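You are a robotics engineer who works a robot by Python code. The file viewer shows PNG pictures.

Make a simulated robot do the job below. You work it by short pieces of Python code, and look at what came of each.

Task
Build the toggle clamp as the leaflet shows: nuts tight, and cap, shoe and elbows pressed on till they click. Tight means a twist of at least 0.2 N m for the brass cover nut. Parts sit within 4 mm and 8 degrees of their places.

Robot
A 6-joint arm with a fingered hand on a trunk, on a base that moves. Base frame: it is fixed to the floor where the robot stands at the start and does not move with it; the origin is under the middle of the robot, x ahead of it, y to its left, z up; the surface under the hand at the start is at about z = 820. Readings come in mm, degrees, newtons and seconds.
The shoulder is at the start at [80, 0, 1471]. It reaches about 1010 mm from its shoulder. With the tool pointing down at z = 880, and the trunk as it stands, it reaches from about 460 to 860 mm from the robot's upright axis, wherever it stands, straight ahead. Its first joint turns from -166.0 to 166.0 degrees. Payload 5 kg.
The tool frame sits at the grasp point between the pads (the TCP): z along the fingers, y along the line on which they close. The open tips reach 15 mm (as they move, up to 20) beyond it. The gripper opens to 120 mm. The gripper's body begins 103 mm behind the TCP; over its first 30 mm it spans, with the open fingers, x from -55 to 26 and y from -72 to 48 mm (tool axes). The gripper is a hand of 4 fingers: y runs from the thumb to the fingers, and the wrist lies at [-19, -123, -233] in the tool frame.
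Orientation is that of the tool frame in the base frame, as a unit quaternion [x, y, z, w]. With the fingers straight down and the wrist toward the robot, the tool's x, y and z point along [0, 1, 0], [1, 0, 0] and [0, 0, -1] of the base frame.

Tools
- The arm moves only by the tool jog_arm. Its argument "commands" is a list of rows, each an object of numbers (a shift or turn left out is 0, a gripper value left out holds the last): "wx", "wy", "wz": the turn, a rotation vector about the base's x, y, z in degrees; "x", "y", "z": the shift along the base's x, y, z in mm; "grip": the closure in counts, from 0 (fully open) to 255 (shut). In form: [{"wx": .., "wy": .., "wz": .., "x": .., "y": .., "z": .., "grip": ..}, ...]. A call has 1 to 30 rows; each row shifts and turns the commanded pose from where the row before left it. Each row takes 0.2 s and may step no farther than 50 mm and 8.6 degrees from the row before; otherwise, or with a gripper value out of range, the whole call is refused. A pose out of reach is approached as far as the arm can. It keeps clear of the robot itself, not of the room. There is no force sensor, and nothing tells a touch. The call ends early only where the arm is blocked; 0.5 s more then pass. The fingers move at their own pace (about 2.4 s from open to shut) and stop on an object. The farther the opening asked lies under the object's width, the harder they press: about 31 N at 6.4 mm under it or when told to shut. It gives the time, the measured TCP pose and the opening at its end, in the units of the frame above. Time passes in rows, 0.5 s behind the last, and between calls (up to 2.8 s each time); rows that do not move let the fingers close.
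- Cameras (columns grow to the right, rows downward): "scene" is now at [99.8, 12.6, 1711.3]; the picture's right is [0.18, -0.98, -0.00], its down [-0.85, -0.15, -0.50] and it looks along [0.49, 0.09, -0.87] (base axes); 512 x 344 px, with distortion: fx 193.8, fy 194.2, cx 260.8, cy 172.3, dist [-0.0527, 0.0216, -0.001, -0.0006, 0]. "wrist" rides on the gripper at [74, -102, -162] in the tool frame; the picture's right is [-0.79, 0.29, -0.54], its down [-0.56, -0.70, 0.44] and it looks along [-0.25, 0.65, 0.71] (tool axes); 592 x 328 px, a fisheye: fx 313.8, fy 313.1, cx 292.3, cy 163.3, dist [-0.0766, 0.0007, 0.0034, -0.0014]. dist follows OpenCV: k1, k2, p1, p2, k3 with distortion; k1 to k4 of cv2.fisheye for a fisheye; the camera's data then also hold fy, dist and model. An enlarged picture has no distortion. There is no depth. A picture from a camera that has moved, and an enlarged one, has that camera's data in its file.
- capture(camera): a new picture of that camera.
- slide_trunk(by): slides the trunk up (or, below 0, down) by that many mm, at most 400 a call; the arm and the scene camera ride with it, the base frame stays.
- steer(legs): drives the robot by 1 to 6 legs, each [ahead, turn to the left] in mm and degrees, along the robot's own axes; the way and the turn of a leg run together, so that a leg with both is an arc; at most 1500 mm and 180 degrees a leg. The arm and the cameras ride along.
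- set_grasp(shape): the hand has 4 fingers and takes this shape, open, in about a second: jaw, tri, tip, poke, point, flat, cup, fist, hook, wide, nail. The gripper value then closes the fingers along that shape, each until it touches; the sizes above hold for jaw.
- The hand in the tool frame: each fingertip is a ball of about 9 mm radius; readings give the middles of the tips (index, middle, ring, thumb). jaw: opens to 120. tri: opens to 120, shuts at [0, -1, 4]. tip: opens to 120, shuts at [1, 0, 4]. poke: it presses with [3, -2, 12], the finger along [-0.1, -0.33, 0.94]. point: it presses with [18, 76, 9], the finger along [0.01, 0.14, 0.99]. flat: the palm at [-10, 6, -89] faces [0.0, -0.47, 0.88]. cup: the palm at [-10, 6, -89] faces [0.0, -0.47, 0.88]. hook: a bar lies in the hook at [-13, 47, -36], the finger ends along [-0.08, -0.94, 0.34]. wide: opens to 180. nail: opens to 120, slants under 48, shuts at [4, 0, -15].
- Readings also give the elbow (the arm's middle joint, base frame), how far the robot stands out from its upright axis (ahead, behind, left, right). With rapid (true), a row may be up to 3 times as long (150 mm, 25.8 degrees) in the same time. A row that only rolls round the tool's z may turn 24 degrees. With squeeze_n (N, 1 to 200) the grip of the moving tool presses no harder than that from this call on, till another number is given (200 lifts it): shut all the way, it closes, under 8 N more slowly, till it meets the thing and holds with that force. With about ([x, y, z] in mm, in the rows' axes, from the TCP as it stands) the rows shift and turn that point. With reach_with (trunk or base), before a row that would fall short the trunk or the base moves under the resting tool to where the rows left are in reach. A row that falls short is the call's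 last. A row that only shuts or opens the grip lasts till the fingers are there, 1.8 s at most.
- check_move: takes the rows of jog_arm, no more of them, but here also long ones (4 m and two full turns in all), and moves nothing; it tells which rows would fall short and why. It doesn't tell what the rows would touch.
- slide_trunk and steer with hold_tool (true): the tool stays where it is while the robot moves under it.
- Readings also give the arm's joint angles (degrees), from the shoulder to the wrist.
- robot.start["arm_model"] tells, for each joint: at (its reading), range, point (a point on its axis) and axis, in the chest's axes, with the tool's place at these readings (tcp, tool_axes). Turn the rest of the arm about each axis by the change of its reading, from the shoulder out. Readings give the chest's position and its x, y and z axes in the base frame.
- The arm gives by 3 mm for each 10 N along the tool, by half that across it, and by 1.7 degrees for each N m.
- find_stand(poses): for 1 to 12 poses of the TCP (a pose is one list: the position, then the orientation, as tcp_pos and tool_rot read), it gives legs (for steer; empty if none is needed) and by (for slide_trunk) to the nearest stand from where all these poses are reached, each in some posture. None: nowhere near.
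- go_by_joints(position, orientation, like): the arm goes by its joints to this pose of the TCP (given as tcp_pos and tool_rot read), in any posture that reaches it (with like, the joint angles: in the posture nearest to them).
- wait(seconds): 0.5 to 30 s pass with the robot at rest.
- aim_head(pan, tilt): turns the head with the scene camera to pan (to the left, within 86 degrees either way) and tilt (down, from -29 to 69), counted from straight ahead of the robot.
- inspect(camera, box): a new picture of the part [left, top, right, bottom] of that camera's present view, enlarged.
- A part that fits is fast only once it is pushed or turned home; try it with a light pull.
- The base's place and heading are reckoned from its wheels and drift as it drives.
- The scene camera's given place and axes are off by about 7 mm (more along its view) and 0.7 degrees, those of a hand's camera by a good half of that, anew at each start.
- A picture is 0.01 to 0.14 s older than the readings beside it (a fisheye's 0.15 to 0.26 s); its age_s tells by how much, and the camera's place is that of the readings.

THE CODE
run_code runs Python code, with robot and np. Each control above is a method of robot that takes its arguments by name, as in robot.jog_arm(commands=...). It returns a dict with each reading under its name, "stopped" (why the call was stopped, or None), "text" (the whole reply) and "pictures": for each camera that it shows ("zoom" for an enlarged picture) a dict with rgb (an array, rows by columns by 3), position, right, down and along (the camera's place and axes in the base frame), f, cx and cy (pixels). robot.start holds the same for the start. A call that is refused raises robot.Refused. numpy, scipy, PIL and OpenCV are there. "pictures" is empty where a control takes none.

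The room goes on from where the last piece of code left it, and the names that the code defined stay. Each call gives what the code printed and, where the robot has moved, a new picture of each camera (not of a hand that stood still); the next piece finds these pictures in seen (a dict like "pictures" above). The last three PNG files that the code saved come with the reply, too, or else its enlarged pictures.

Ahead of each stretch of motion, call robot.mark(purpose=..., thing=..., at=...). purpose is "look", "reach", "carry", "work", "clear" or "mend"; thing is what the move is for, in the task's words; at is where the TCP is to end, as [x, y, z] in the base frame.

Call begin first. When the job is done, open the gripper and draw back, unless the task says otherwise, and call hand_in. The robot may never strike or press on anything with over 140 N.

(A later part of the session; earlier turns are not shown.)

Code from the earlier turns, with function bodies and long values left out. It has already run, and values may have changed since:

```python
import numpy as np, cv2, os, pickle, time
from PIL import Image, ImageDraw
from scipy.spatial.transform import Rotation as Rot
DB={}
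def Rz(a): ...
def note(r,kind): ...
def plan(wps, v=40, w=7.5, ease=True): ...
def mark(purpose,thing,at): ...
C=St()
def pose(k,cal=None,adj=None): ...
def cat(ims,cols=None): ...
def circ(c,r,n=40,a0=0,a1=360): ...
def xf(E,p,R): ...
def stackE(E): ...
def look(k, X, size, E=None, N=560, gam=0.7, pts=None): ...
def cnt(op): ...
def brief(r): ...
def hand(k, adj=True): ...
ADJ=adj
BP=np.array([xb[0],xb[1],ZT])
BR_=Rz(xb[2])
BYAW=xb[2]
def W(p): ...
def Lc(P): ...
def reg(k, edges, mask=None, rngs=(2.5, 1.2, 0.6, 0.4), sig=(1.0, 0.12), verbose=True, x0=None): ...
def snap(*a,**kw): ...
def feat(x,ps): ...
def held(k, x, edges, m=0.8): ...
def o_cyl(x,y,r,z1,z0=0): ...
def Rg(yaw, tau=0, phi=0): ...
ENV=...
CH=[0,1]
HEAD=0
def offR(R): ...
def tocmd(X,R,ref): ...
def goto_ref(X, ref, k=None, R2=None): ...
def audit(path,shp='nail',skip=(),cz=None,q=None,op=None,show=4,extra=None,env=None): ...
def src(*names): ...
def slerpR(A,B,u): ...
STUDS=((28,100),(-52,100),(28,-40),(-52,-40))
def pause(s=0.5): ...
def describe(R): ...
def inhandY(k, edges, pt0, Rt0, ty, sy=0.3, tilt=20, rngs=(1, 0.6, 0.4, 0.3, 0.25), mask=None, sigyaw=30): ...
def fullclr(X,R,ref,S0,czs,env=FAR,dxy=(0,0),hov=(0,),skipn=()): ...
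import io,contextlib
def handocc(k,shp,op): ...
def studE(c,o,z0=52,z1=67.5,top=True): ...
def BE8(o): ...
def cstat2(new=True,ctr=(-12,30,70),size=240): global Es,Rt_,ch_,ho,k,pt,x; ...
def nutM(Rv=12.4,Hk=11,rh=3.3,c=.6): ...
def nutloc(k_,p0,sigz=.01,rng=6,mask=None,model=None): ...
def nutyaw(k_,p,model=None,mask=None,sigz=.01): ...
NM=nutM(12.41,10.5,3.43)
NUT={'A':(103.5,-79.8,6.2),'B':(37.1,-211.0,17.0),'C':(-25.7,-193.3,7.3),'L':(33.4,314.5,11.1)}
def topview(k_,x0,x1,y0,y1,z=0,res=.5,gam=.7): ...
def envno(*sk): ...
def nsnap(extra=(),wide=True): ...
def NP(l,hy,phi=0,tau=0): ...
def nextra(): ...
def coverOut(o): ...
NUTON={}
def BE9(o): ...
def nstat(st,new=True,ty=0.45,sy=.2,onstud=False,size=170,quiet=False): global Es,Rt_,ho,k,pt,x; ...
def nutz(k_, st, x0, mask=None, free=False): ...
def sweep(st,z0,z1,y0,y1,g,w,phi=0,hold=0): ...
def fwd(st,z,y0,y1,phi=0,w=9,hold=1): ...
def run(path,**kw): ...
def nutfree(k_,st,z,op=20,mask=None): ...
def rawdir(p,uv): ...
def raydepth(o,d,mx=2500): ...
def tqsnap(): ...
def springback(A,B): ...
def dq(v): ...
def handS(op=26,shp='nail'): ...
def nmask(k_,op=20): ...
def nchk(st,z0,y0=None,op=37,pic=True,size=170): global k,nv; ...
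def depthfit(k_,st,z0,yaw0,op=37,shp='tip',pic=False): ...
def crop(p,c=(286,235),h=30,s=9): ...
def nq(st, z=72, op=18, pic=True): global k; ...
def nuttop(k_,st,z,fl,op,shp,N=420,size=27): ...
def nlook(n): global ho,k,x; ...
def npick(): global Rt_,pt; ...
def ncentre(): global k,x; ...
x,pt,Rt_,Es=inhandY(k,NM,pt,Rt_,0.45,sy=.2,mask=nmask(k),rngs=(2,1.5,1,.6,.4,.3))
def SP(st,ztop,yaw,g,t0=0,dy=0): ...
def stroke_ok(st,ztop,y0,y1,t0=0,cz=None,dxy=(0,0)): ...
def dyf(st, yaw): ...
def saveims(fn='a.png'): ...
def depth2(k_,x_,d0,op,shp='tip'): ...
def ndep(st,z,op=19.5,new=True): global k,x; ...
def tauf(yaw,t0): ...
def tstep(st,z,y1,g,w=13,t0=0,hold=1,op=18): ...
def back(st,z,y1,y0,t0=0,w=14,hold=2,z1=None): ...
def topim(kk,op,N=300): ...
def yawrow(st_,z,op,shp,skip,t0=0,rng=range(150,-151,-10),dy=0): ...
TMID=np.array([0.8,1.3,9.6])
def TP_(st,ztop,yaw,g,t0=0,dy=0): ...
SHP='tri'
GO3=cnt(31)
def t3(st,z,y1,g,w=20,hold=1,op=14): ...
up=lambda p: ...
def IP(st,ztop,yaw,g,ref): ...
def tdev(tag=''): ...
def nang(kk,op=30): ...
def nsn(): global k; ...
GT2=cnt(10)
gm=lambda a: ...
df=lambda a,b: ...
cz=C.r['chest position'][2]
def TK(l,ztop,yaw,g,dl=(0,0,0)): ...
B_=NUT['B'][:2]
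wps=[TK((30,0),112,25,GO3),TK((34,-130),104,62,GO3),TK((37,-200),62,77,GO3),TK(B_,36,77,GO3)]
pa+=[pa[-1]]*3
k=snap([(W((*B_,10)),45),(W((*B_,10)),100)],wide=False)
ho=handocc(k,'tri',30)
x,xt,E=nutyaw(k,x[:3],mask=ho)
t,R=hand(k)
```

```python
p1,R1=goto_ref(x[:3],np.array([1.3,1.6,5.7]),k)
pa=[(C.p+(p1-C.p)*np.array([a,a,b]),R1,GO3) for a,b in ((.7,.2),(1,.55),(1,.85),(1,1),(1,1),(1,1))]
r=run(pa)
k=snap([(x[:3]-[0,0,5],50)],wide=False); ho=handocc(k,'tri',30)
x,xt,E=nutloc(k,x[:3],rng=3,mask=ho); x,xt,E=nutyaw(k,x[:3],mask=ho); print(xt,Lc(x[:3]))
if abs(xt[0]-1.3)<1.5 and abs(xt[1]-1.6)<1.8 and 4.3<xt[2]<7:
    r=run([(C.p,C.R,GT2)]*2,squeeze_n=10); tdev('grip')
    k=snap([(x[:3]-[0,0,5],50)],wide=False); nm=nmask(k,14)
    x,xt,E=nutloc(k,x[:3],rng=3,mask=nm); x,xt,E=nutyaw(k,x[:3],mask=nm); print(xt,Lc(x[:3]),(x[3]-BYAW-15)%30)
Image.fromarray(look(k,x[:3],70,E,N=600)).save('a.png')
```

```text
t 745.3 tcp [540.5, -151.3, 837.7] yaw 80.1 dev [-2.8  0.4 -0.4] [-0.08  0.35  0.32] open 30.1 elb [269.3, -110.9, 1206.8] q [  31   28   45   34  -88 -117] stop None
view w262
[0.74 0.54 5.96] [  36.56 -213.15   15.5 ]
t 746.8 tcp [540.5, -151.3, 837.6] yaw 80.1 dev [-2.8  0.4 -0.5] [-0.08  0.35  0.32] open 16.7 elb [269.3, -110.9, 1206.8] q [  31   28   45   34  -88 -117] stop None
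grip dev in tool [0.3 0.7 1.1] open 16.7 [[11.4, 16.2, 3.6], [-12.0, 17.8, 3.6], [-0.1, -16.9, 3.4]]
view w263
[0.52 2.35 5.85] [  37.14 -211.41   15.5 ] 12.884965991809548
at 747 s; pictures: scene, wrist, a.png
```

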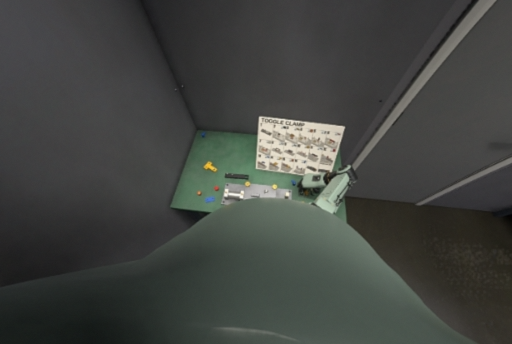

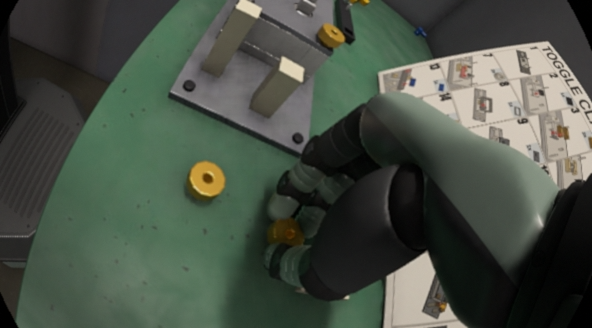

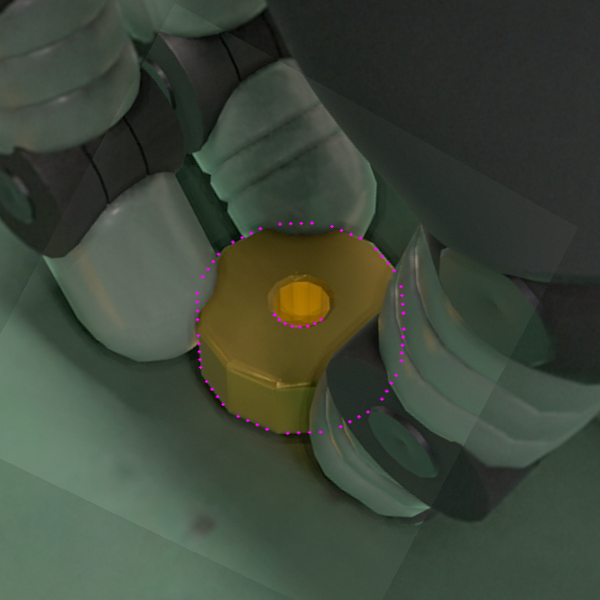

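```python
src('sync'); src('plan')
t,R=hand(k); pt=R.T@(x[:3]-t); Rt_=R.T@Rz(x[3]); ENV.pop('nutB'); print(pt)
wps=[NP((37.5,-210,45),78),NP((48,-150,92),88),NP((58,-70,106),98),NP((60,-45,107),100)]
wps=[(p,R,GT2) for p,R,_ in wps]
mark('carry','brass cover nut',NP((*STUDS[3],76),140)[0])
pa=plan(wps,24,6); pa+=[pa[-1]]
nutS=np.array([[*(pt+Rt_@np.array([0,0,-8])),14.5]])
audit(pa,'tri',op=16,extra=nutS,show=4)
r=run(pa); print(C.r['opening'],C.r['robot x, y, heading'],C.r['chest position'])
```

```text
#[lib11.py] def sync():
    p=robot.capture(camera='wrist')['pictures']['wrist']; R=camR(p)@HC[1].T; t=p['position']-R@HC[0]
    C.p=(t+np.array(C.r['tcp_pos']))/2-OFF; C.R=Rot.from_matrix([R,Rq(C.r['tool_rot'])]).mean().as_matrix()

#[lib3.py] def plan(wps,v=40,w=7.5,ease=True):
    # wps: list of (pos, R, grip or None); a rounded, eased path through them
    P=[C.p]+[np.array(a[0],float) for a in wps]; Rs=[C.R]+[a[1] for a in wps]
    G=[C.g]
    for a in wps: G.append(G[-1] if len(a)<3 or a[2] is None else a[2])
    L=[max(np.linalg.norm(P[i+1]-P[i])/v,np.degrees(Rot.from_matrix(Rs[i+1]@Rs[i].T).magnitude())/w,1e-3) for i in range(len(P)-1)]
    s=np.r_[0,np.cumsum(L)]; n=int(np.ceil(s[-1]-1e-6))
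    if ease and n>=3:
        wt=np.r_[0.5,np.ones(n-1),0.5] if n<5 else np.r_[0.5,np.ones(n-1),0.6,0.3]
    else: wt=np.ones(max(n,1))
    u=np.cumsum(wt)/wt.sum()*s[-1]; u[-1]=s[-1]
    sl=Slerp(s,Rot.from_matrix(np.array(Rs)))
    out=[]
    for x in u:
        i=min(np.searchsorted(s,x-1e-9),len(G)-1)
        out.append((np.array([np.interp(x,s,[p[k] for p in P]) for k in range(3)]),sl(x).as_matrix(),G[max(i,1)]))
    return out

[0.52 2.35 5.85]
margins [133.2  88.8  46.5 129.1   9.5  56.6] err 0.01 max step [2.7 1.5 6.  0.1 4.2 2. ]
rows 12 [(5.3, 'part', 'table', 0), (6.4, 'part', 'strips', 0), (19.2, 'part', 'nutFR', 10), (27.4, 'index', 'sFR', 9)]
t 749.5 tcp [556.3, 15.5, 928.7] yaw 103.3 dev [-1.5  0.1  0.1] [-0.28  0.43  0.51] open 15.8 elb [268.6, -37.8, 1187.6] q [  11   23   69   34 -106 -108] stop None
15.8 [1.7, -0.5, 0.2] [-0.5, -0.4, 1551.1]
at 750 s; pictures: scene, wrist
```

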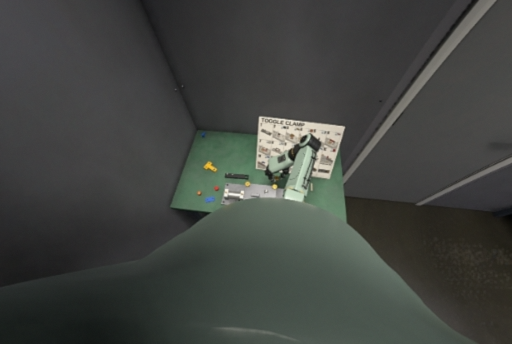

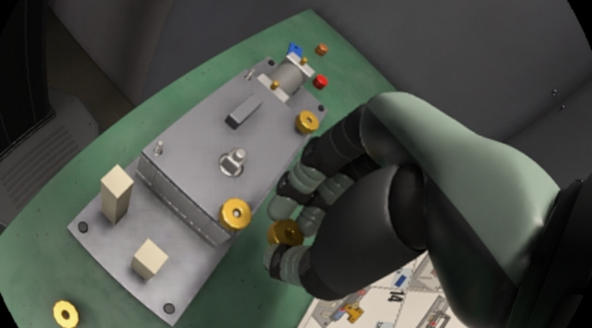

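```python
def drive(legs,hold=False):
    global CH,HEAD
    r0=C.r; d0=np.array(r0['tcp_pos'])-C.p
    r=robot.steer(legs=legs,hold_tool=True) if hold else robot.steer(legs=legs)
    b0,b1=np.array(r0['robot x, y, heading']),np.array(r['robot x, y, heading'])
    if not hold:
        Q=Rz(b1[2]-b0[2]); C.p=Q@(C.p-[b0[0],b0[1],0])+[b1[0],b1[1],0]; C.R=Q@C.R
    note(r,'steer'); brief(r); CH=list(r['chest position'][:2]); ax=r['chest axes'][0]; HEAD=np.degrees(np.arctan2(ax[1],ax[0]))
    print(b0,b1,r['chest position'],HEAD,'dev before',d0); return r
r=drive([[-112,0]])
r=pause(0.5); print(C.r['robot x, y, heading'],C.r['chest position'])
st=STUDS[3]
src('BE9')
```

```text
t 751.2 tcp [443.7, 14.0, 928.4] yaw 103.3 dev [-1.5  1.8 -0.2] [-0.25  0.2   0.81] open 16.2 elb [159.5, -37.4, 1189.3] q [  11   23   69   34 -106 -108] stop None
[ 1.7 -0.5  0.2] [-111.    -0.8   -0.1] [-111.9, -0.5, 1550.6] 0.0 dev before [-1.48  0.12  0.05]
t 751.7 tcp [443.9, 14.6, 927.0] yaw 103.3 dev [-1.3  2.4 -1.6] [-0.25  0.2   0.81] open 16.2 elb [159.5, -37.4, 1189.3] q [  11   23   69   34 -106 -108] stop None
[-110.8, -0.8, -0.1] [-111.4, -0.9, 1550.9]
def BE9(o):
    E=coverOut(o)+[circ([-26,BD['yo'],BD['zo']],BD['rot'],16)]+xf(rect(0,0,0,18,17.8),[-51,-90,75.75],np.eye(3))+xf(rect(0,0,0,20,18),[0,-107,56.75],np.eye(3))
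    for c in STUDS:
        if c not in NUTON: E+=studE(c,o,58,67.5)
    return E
at 752 s; pictures: scene, wrist
```

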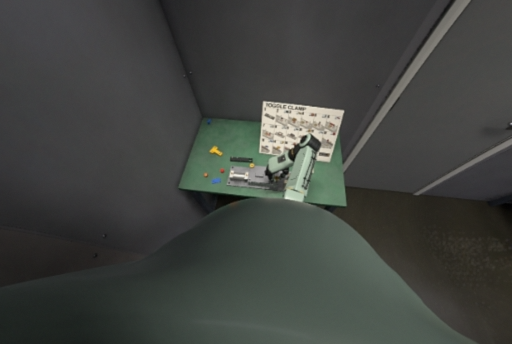

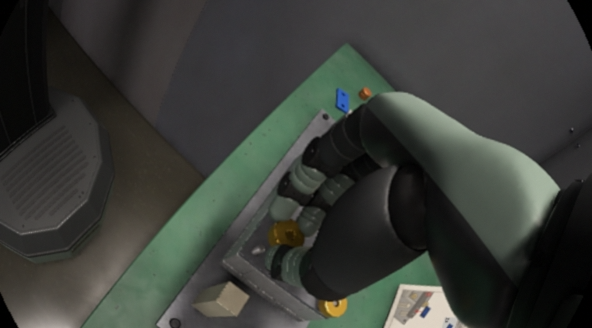

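```python
Q=Rz(0.3); b1=np.array([-111,-0.8,0]); C.p=Q@(C.p-b1)+b1+[0.8,0,0]; C.R=Q@C.R; CH=[-111.5,-0.5]; HEAD=0
print(np.array(C.r['tcp_pos'])-C.p)
wps=[NP((-52,-42,100),125),NP((*st,90),143)]; wps=[(p,R,GT2) for p,R,_ in wps]
pa=plan(wps,10,7.5); pa+=[pa[-1]]*3
audit(pa,'tri',op=16,show=3)
r=run(pa)
def nstat(st,new=True,ty=None,sy=.25,size=170,quiet=False,op=16,rng0=4):
    global k,x,pt,Rt_,ho,Es
    pt0,Rt0=pt.copy(),Rt_.copy(); ty=pt[1] if ty is None else ty
    if new: k=nsnap([(W((*c,62)),45) for c in STUDS]+[(W((-12,30,56)),200),(W((-26,52,62)),80),(W((-26,121,58)),50),(W((*st,56)),100),(W((-51,-90,75)),45),(W((0,-107,56)),45)])
    ADJ.pop(k,None); ho=handocc(k,SHP,op)
    with contextlib.redirect_stdout(io.StringIO()): x,p_,R_,Es=inhandY(k,NM,pt,Rt_,ty,sy=sy,mask=nmask(k,op),rngs=(2,1,.5,.3,.25,.2))
    hd=held(k,x,NM); oc=[held(k,np.r_[W((*c,z)),0,0,0],NM,2) for c,z in NUTON.items()]
    mk=lambda k_,P: ho(k_,P)&hd(k_,P)&np.all([f(k_,P) for f in oc],axis=0)
    E=reg(k,BE9,mask=mk,rngs=(rng0,3,1.5,.8,.5,.3),verbose=not quiet,sig=(2.0,0.2))
    x,pt,Rt_,Es=inhandY(k,NM,p_,R_,ty,sy=sy,mask=nmask(k,op),rngs=(.3,.25,.2))
    print('bottom',feat(x,[[0,0,-15.5]])[0],'change',pt-pt0,np.degrees(Rot.from_matrix(Rt_@Rt0.T).as_rotvec()),'dev',hand(k)[0]-C.p-offR(C.R),describe(hand(k)[1]),[f_ for f_ in C.r['fingertips'] if f_[2]>-10])
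    P,T=stackE(E); m=mk(k,P)
    cat([look(k,W((*st,62)),size,[(P[m],T[m])]+Es,N=800),look(k,x[:3]-[0,0,7],55,Es,N=800)]).save('a.png')
nstat(st)
```

```text
[-1.98 -0.48 -1.65]
margins [153.6  89.4  44.  129.9   2.6  25. ] err 0.00 max step [1.4 2.1 3.7 2.9 1.9 6.1]
rows 11 [(13.2, 'mid', 'sNR', 7), (19.5, 'thumb', 'frame', 7), (19.5, 'thumb', 'postN', 4)]
t 754.1 tcp [446.9, 15.9, 910.6] yaw 146.1 dev [-0.2 -0.4 -1. ] [-0.31  0.1   0.24] open 16.2 elb [232.7, -14.6, 1236.9] q [   3   34   46   19 -113 -147] stop None
view w264
x [-0.94  4.91  1.33 -0.49  0.11 -0.07] sd [0.42 0.31 0.22 0.09 0.12 0.04]
  w264 157/488 med 0.06
  tool [-0.59  2.35  6.85] local [-50.74 -35.73  87.63] yaw 64.47 tilt [-0.31 -1.74  0.  ]
bottom [-50.27 -35.81  72.14] change [-1.11 -0.    1.  ] [ 1.37 -1.2  -0.69] dev [ 0.43  3.48 -1.32] yaw 143.2 tau 0.8 phi -0.3 [[11.3, 15.8, 4.8], [-12.3, 16.4, 4.0], [-0.5, -17.0, 2.9]]
at 754 s; pictures: scene, wrist, a.png
```

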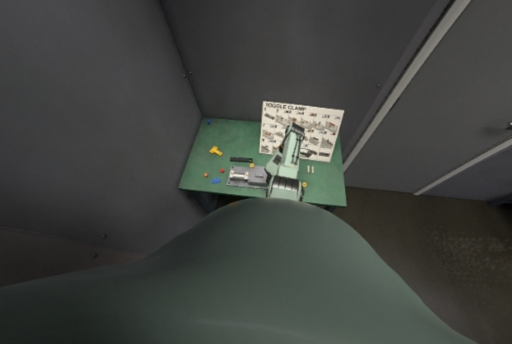

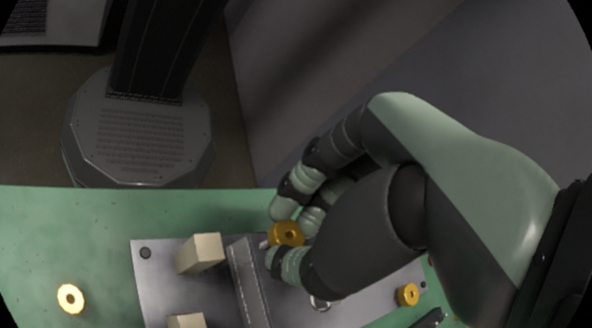

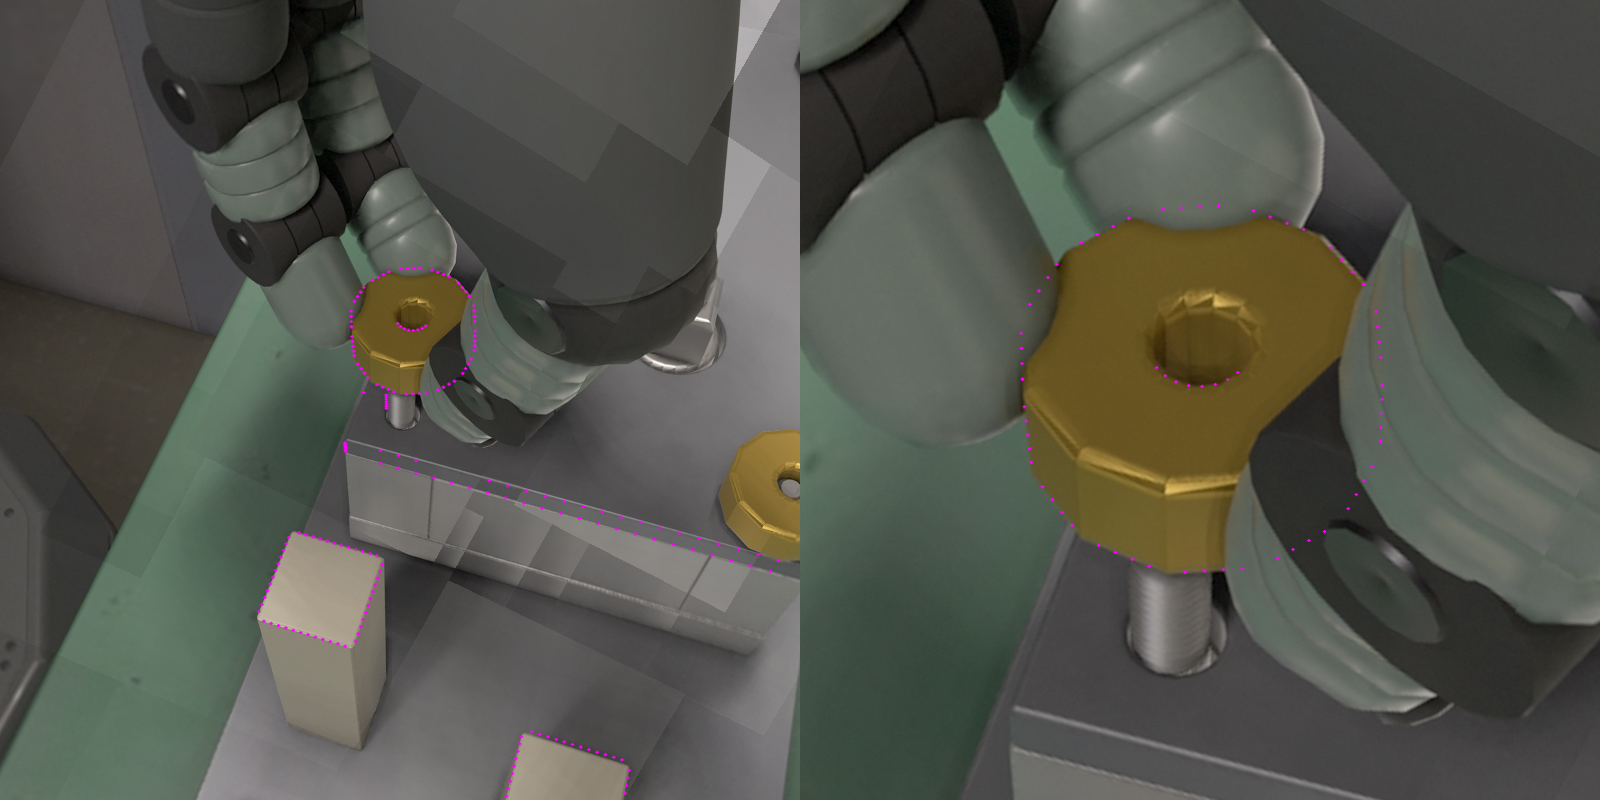

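```python
NFL={STUDS[0]:25.5,STUDS[2]:19.0}
def nutsE(o):
    E=[]
    for c,z in NUTON.items():
        Q=Rz(NFL[c]+15); p_=np.array([*c,z]); E+=xf(NM(Q.T@(o-p_)),p_,Q)
    return E
def BE10(o): return BE9(o)+nutsE(o)
def nstat(st,new=True,ty=None,sy=.25,size=170,quiet=False,op=16,rng0=4,sig=(2.0,0.15)):
    global k,x,pt,Rt_,ho,Es
    pt0,Rt0=pt.copy(),Rt_.copy(); ty=pt[1] if ty is None else ty
    if new: k=nsnap([(W((*c,62)),50) for c in STUDS]+[(W((-12,30,56)),200),(W((-26,52,62)),80),(W((-26,121,58)),50),(W((*st,56)),100),(W((-51,-90,75)),45),(W((0,-107,56)),45)])
    ADJ.pop(k,None); ho=handocc(k,SHP,op)
    with contextlib.redirect_stdout(io.StringIO()): x,p_,R_,Es=inhandY(k,NM,pt,Rt_,ty,sy=sy,mask=nmask(k,op),rngs=(2,1,.5,.3,.25,.2))
    hd=held(k,x,NM); oc=[held(k,np.r_[W((*c,z)),0,0,0],NM,2) for c,z in NUTON.items()]
    def mk(k_,P):
        L=Lc(P); on=np.any([(np.hypot(L[:,0]-c[0],L[:,1]-c[1])<13.5)&(L[:,2]>59) for c in NUTON],axis=0)
        return ho(k_,P)&hd(k_,P)&(on|np.all([f(k_,P) for f in oc],axis=0))
    E=reg(k,BE10,mask=mk,rngs=(rng0,3,1.5,.8,.5,.3),verbose=not quiet,sig=sig)
    x,pt,Rt_,Es=inhandY(k,NM,p_,R_,ty,sy=sy,mask=nmask(k,op),rngs=(.3,.25,.2))
    print('bottom',feat(x,[[0,0,-15.5]])[0],'change',pt-pt0,np.degrees(Rot.from_matrix(Rt_@Rt0.T).as_rotvec()),'dev',hand(k)[0]-C.p-offR(C.R),describe(hand(k)[1]),[f_ for f_ in C.r['fingertips'] if f_[2]>-10])
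    P,T=stackE(E); m=mk(k,P)
    cat([look(k,W((*st,62))*.7+.3*W((-12,30,56)),size+110,[(P[m],T[m])]+Es,N=900),look(k,x[:3]-[0,0,12],55,Es+xf(studE(st,Lc(pose(k)[0]),56.5,69)+[circ([*st,56.4],3.5,30)],BP,BR_),N=900)]).save('a.png')
nstat(st,new=False)
```

```text
x [-1.15  4.24  0.39 -0.14 -0.01  0.18] sd [0.37 0.3  0.2  0.09 0.1  0.03]
  w264 206/620 med 0.08
  tool [-0.59  2.34  6.84] local [-51.11 -35.52  87.34] yaw 64.72 tilt [ 0.04 -1.89  0.  ]
bottom [-50.6  -35.51  71.85] change [ 0.   -0.   -0.01] [ 0.01 -0.    0.  ] dev [ 0.04  3.64 -1.63] yaw 143.4 tau 0.4 phi -0.2 [[11.3, 15.8, 4.8], [-12.3, 16.4, 4.0], [-0.5, -17.0, 2.9]]
at 754 s; pictures: a.png
```

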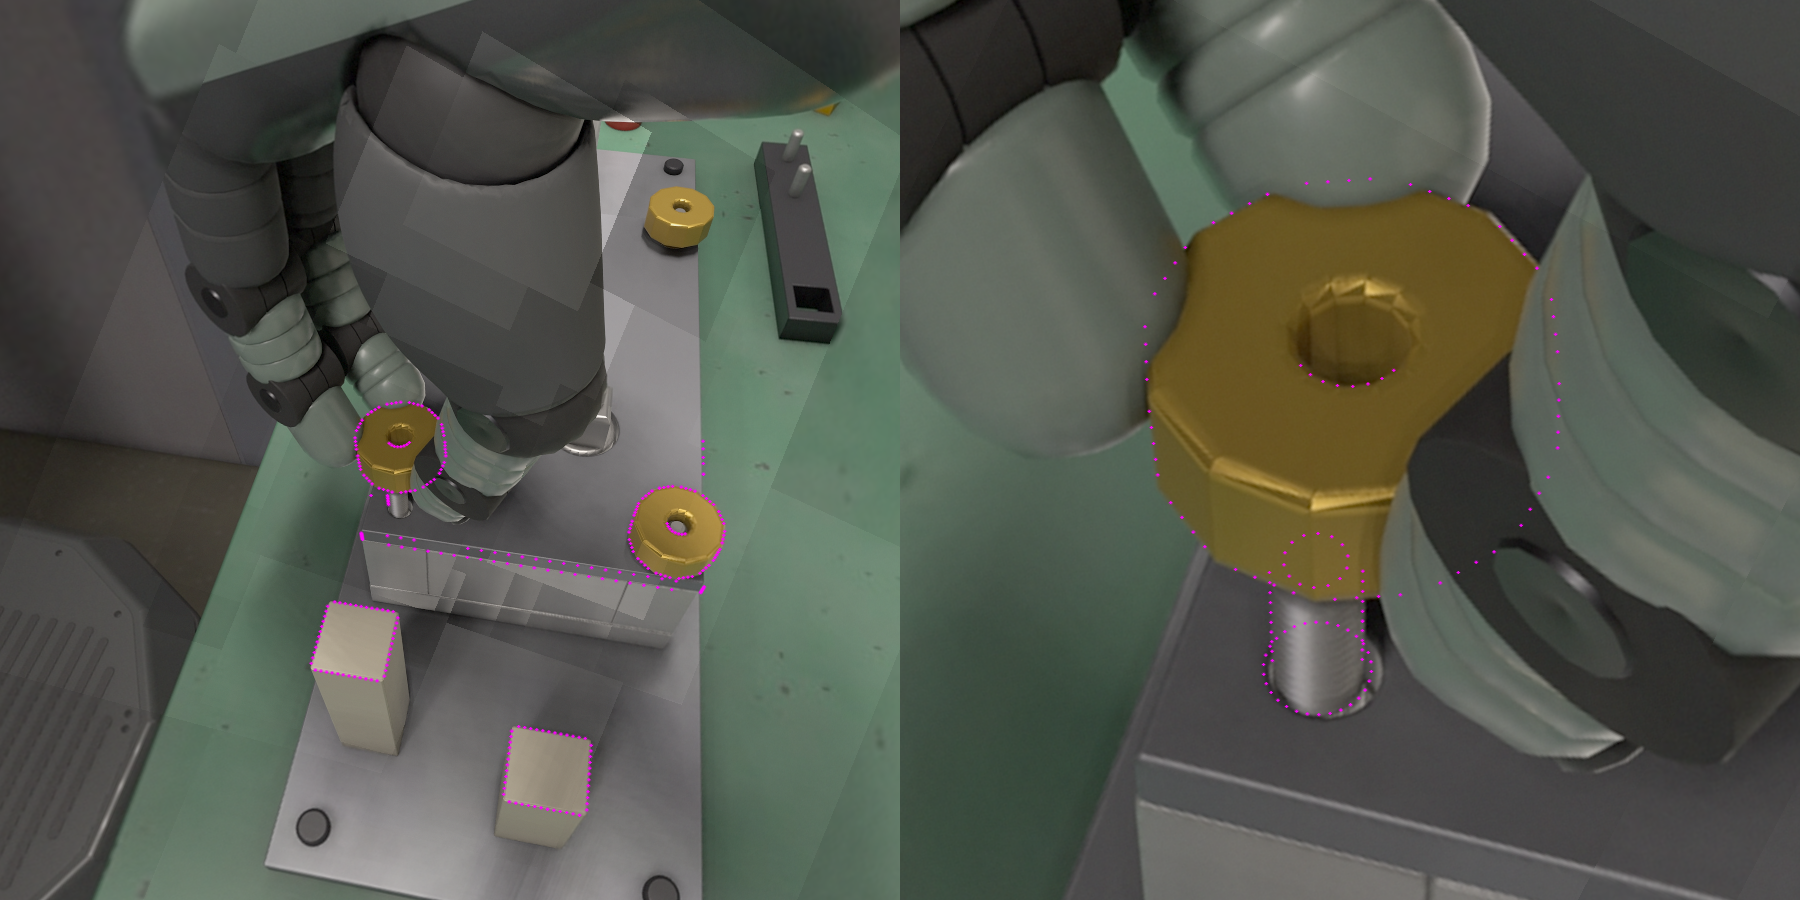

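```python
BP0=BP.copy(); BP=BP+[0.3,-3.0,0]
nstat(st,new=False,ty=1.9,quiet=True)
b=feat(x,[[0,0,-15.5]])[0]
dW=W((*st,72.0))-W(b); print(dW)
Q=Rot.from_rotvec(np.radians([0,1.0,0])).as_matrix(); Xb=W(b); p1=Xb+Q@(C.p-Xb)+dW; R1=Q@C.R
r=run([((C.p+p1)/2,slerpR(C.R,R1,.5),GT2)]+[(p1,R1,GT2)]*3)
nstat(st,ty=1.9)
```

```text
tool [-0.35  1.92  6.16] local [-50.92 -35.95  87.96] yaw 64.29 tilt [-0.29 -2.13  0.  ]
bottom [-50.35 -36.03  72.48] change [ 0.24 -0.42 -0.68] [0.32 0.09 0.43] dev [ 0.33  0.66 -1.69] yaw 143.4 tau 0.4 phi -0.2 [[11.3, 15.8, 4.8], [-12.3, 16.4, 4.0], [-0.5, -17.0, 2.9]]
[-1.46 -4.05 -0.48]
t 755.0 tcp [444.9, 10.1, 909.5] yaw 146.2 dev [-1.1 -2.1 -1.6] [-0.28  0.02  0.4 ] open 16.4 elb [233.1, -17.3, 1238.5] q [   4   35   44   19 -112 -148] stop None
view w265
x [-0.7   1.4  -0.33 -0.18 -0.05 -0.  ] sd [0.37 0.29 0.21 0.09 0.1  0.04]
  w265 192/620 med 0.07
  tool [-0.35  1.87  6.55] local [-52.48 -41.19  86.19] yaw 64.01 tilt [ 0.69 -0.94  0.  ]
bottom [-52.22 -41.    70.69] change [-0.   -0.05  0.39] [-0.83 -0.56  0.18] dev [ 0.09 -0.53 -2.59] yaw 143.3 tau 0.9 phi 0.5 [[11.3, 15.8, 4.8], [-12.1, 16.3, 3.6], [-0.5, -18.9, 3.1]]
at 755 s; pictures: scene, wrist, a.png
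```

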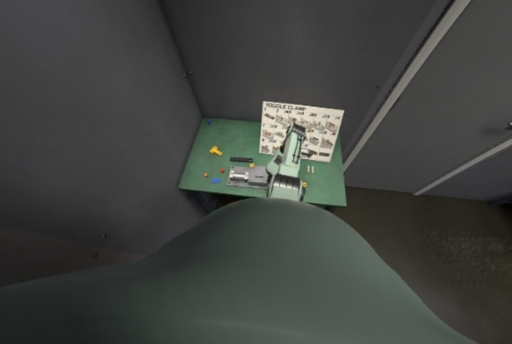

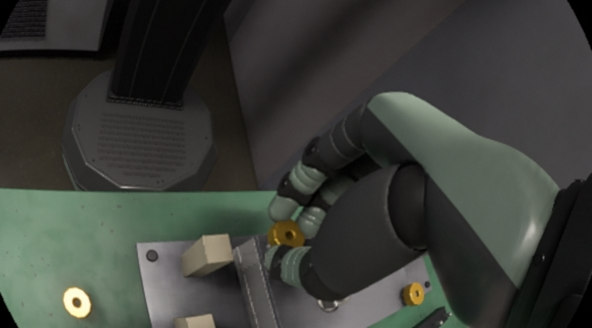

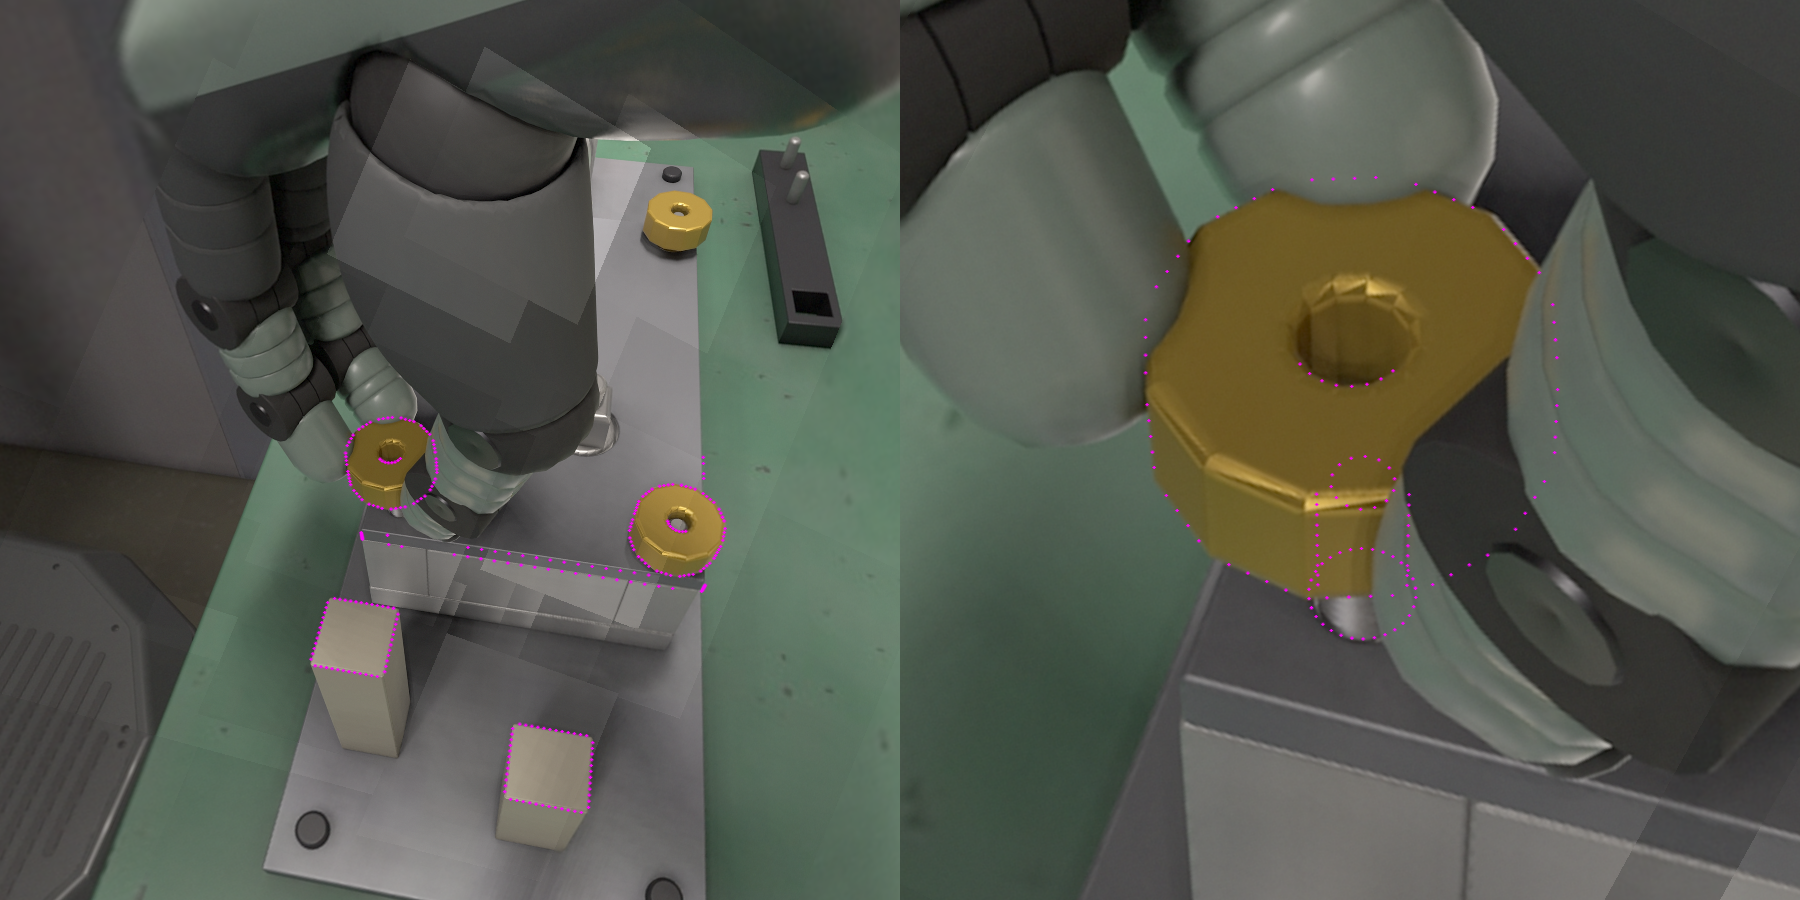

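```python
b=feat(x,[[0,0,-15.5]])[0]; dW=(W((*st,0))-W((b[0],b[1],0)))*0.75
p1=C.p+dW
pa=[(p1,C.R,GT2)]+[(p1+[0,0,-z],C.R,GT2) for z in np.arange(1.2,12.1,1.35)]; pa+=[pa[-1]]*2
r=run(pa)
nstat(st,ty=1.9); print(Lc(x[:3]))
```

```text
t 757.5 tcp [446.0, 12.1, 898.6] yaw 146.2 dev [-0.1 -0.9 -0.5] [-0.28  0.02  0.4 ] open 16.7 elb [240.8, -18.5, 1241.8] q [   4   36   40   18 -110 -148] stop None
view w266
x [-1.26  1.01 -0.01 -0.14  0.03 -0.01] sd [0.37 0.28 0.2  0.09 0.1  0.04]
  w266 185/620 med 0.06
  tool [-0.53  1.87  6.53] local [-52.25 -39.14  74.62] yaw 63.85 tilt [-0.62  1.02  0.  ]
bottom [-52.52 -39.3   59.12] change [-0.18 -0.   -0.03] [-0.71  2.14  0.18] dev [ 0.03  0.59 -2.19] yaw 143.3 tau 1.0 phi 0.6 [[11.3, 15.8, 4.8], [-12.1, 16.3, 3.6], [-0.5, -18.9, 3.1]]
[-52.25 -39.14  74.62]
at 758 s; pictures: scene, wrist, a.png
```

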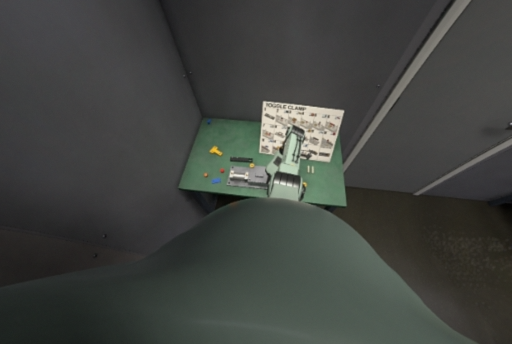

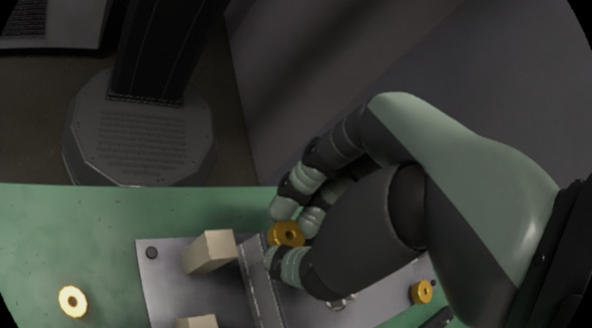

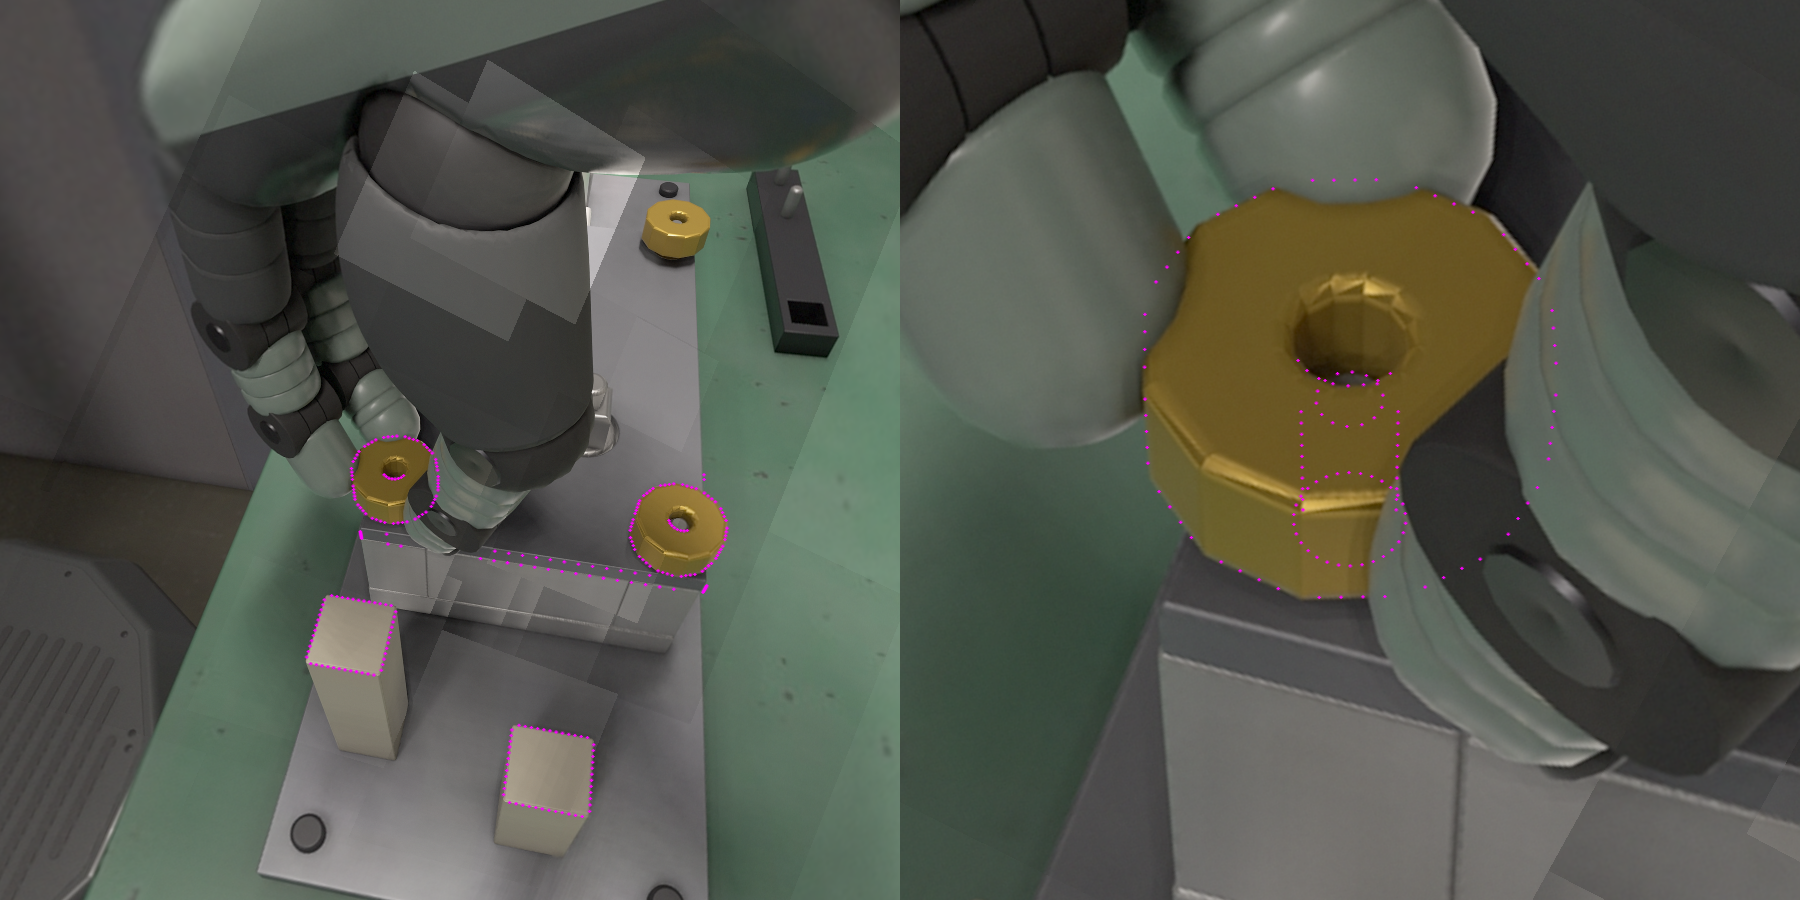

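```python
DLT=np.array([0.0,0.4,-1.0]); IMS=[]
for z_ in (76,77): print(np.round(TP_(st,z_,143,GT2)[0]-C.p,2))
def tsw(st,z0,z1,y0,y1,g,w,hold=0,bump=0,dyf_=None):
    n=max(2,int(np.ceil(abs(y1-y0)/w))); wt=np.r_[0.5,np.ones(n-1),0.5] if n>3 else np.ones(n); u=np.cumsum(wt)/wt.sum()
    pa=[TP_(st,z0+(z1-z0)*a+bump*np.sin(np.pi*a),y0+(y1-y0)*a,g) for a in u]; return pa+[pa[-1]]*hold
pa=tsw(st,75.4,74.4,143,-143,GT2,11,hold=2,bump=-0.6)
pa[0]=((pa[0][0]+C.p)/2,)+pa[0][1:]
audit(pa,'tri',op=16,skip=('sNR',),show=3)
mark('work','brass cover nut',pa[-1][0])
r=run(pa,squeeze_n=16); tdev(); d=ndep(st,75.2,16); saveims()
```

```text
[ 0.57  0.69 -2.02]
[ 0.57  0.69 -1.02]
margins [147.   61.7  42.9 127.    1.4  23.2] err 0.02 max step [ 4.   3.7  5.7 10.5  6.8 17.5]
rows 29 [(3.0, 'thumb', 'frame', 18), (7.4, 'thumb', 'postN', 4), (22.6, 'thumb', 'crank', 26)]
t 763.5 tcp [445.6, 14.9, 895.6] yaw -139.9 dev [-0.1 -0.7  0.1] [-0.29 -0.62  0.28] open 15.4 elb [200.1, 42.3, 1216.8] q [ -11   30   52  -19 -114  149] stop None
 dev in tool [ 1.9 -1.7  0.5] open 15.4 [[12.3, 14.5, 4.0], [-10.2, 15.7, 3.5], [-0.5, -18.9, 3.1]]
view w267
flats 3.4 hand -142.7 depth 6.22 tool [1.1 0.5 4.1] [-49.87 -40.53  75.2 ] open 15.4 [[12.3, 14.5, 4.0], [-10.2, 15.7, 3.5], [-0.5, -18.9, 3.1]]
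at 764 s; pictures: scene, wrist, a.png
```

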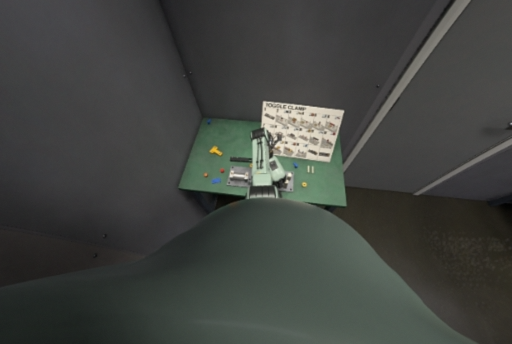

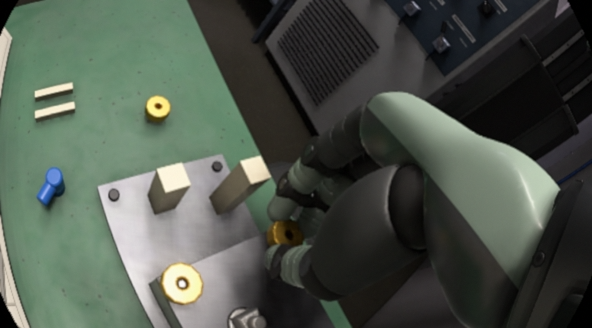

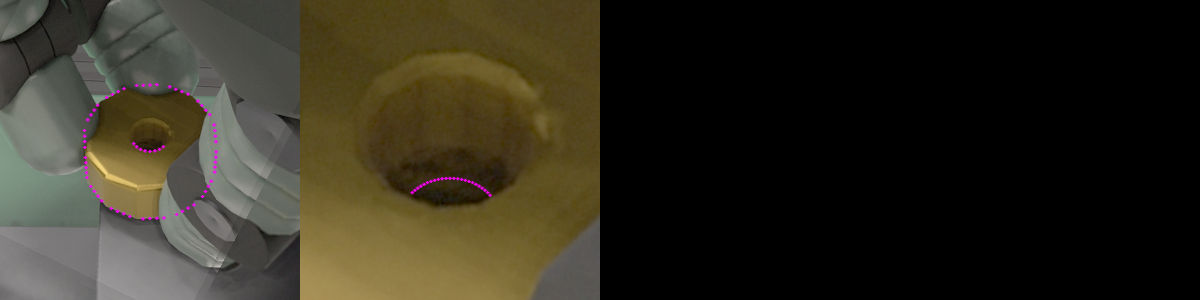

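```python
GO3=cnt(28); IMS=[]; DV0=np.array([-0.1,-0.8,-0.2])
def tdev(tag=''):
    d_=np.array(C.r['tcp_pos'])-C.p-DV0; print(tag,'dev in tool',np.round(C.R.T@d_,1),'open',C.r['opening'],[f_ for f_ in C.r['fingertips'] if f_[2]>-10])
def tback(st,z,y1,y0,w=15): 
    return [(C.p,C.R,GO3)]+tsw(st,z,z,y1,y0,GO3,w,hold=1)
def tfwd(st,z,y0,y1,w=11,hold=1): return [(C.p,C.R,GT2)]+tsw(st,z,z-abs(y1-y0)/360,y0,y1,GT2,w,hold=hold)
z=75.25
pa=tback(st,z+1,-143,143); audit(pa,'tri',op=27,skip=('sNR',),show=3)
for i in range(2):
    r=run(tback(st,z+1,-143,143),quiet=True); 
    r=run(tfwd(st,z+1,143,-143,hold=1)); tdev(); z-=286/360; d=ndep(st,z,15)
saveims()
```

```text
margins [147.2  61.8  39.5 127.    1.7  23.2] err 0.00 max step [ 5.1  4.8  7.4 13.5  8.8 22.6]
rows 23 [(3.2, 'thumb', 'frame', 0), (3.3, 'thumb', 'postN', 17), (17.6, 'thumb', 'crank', 0)]
t 776.3 tcp [445.2, 16.4, 897.0] yaw -139.8 dev [-0.5  0.8  0.5] [-0.8  -0.89  0.39] open 17.1 elb [200.2, 45.1, 1212.5] q [ -12   29   52  -19 -114  149] stop None
 dev in tool [-1.5 -0.7 -0.7] open 17.1 [[11.5, 14.5, 3.8], [-11.7, 14.8, 4.5], [-0.6, -16.8, 3.2]]
view w268
flats 0.2 hand -142.6 depth 5.31 tool [1.  1.8 5.8] [-51.07 -40.6   74.46] open 17.1 [[11.5, 14.5, 3.8], [-11.7, 14.8, 4.5], [-0.6, -16.8, 3.2]]
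t 789.4 tcp [444.9, 16.6, 894.1] yaw -139.9 dev [-0.8  1.  -1.6] [-0.25 -0.26  0.28] open 15.4 elb [200.7, 46.7, 1218.4] q [ -11   30   52  -19 -113  149] stop None
 dev in tool [-1.8 -0.6  1.4] open 15.4 [[11.8, 16.8, 4.8], [-12.1, 15.7, 3.0], [0.1, -18.1, 3.7]]
view w269
flats 23.3 hand -142.7 depth 4.59 tool [1.9 0.8 4.3] [-50.36 -40.18  73.66] open 15.4 [[11.8, 16.8, 4.8], [-12.1, 15.7, 3.0], [0.1, -18.1, 3.7]]
at 789 s; pictures: scene, wrist, a.png
```

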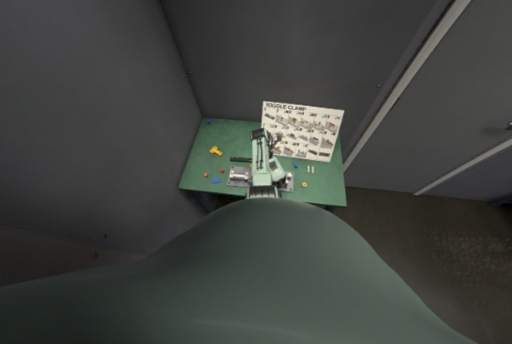

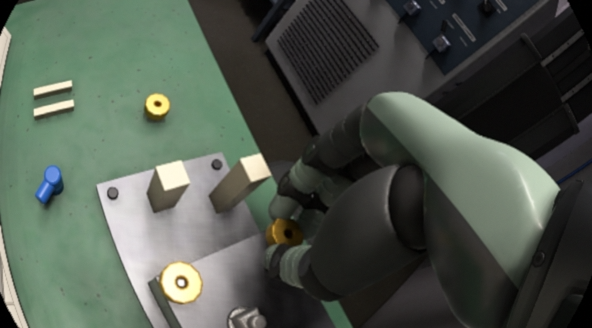

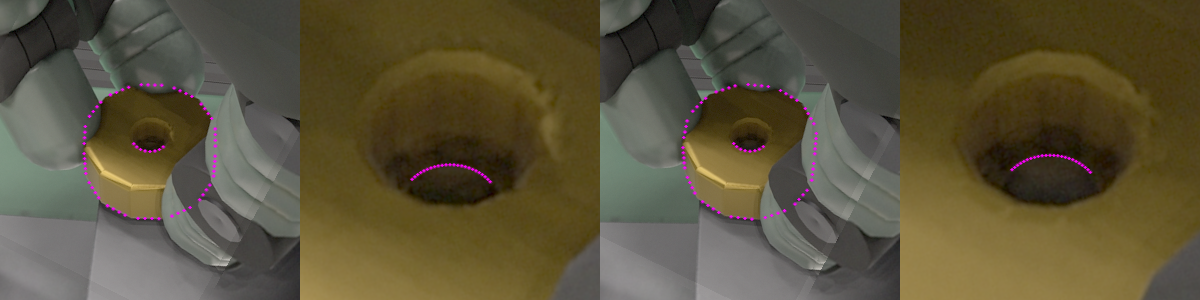

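```python
IMS=[]; z=73.75
for i in range(2):
    r=run(tback(st,z+1.9,-143,143),quiet=True); 
    r=run(tfwd(st,z+1.9,143,-143,hold=1)); tdev(); z-=286/360; d=ndep(st,z,15)
saveims()
```

```text
t 801.9 tcp [444.3, 15.9, 893.7] yaw -139.7 dev [-1.4  0.3 -2.2] [-0.6  -0.48  0.49] open 16.8 elb [199.4, 42.9, 1221.1] q [ -12   30   51  -19 -113  149] stop None
 dev in tool [-1.7  0.3  2. ] open 16.8 [[11.4, 16.8, 3.9], [-11.7, 14.7, 3.1], [-1.4, -15.9, 3.7]]
view w270
flats 25.4 hand -142.5 depth 3.85 tool [1.1 1.4 5.3] [-51.3  -40.48  72.96] open 16.8 [[11.4, 16.8, 3.9], [-11.7, 14.7, 3.1], [-1.4, -15.9, 3.7]]
t 814.5 tcp [445.7, 14.6, 894.5] yaw -139.5 dev [ 0.  -1.  -0.6] [-0.6  -0.48  0.64] open 14.1 elb [202.7, 44.6, 1216.6] q [ -12   30   52  -19 -113  149] stop None
 dev in tool [0.2 0.  0.4] open 14.1 [[11.3, 15.9, 5.3], [-11.8, 15.0, 4.3], [-1.6, -16.9, 3.1]]
view w271
flats 23.2 hand -142.4 depth 3.10 tool [1.5 1.4 6.1] [-50.55 -41.38  72.16] open 14.1 [[11.3, 15.9, 5.3], [-11.8, 15.0, 4.3], [-1.6, -16.9, 3.1]]
at 815 s; pictures: scene, wrist, a.png
```

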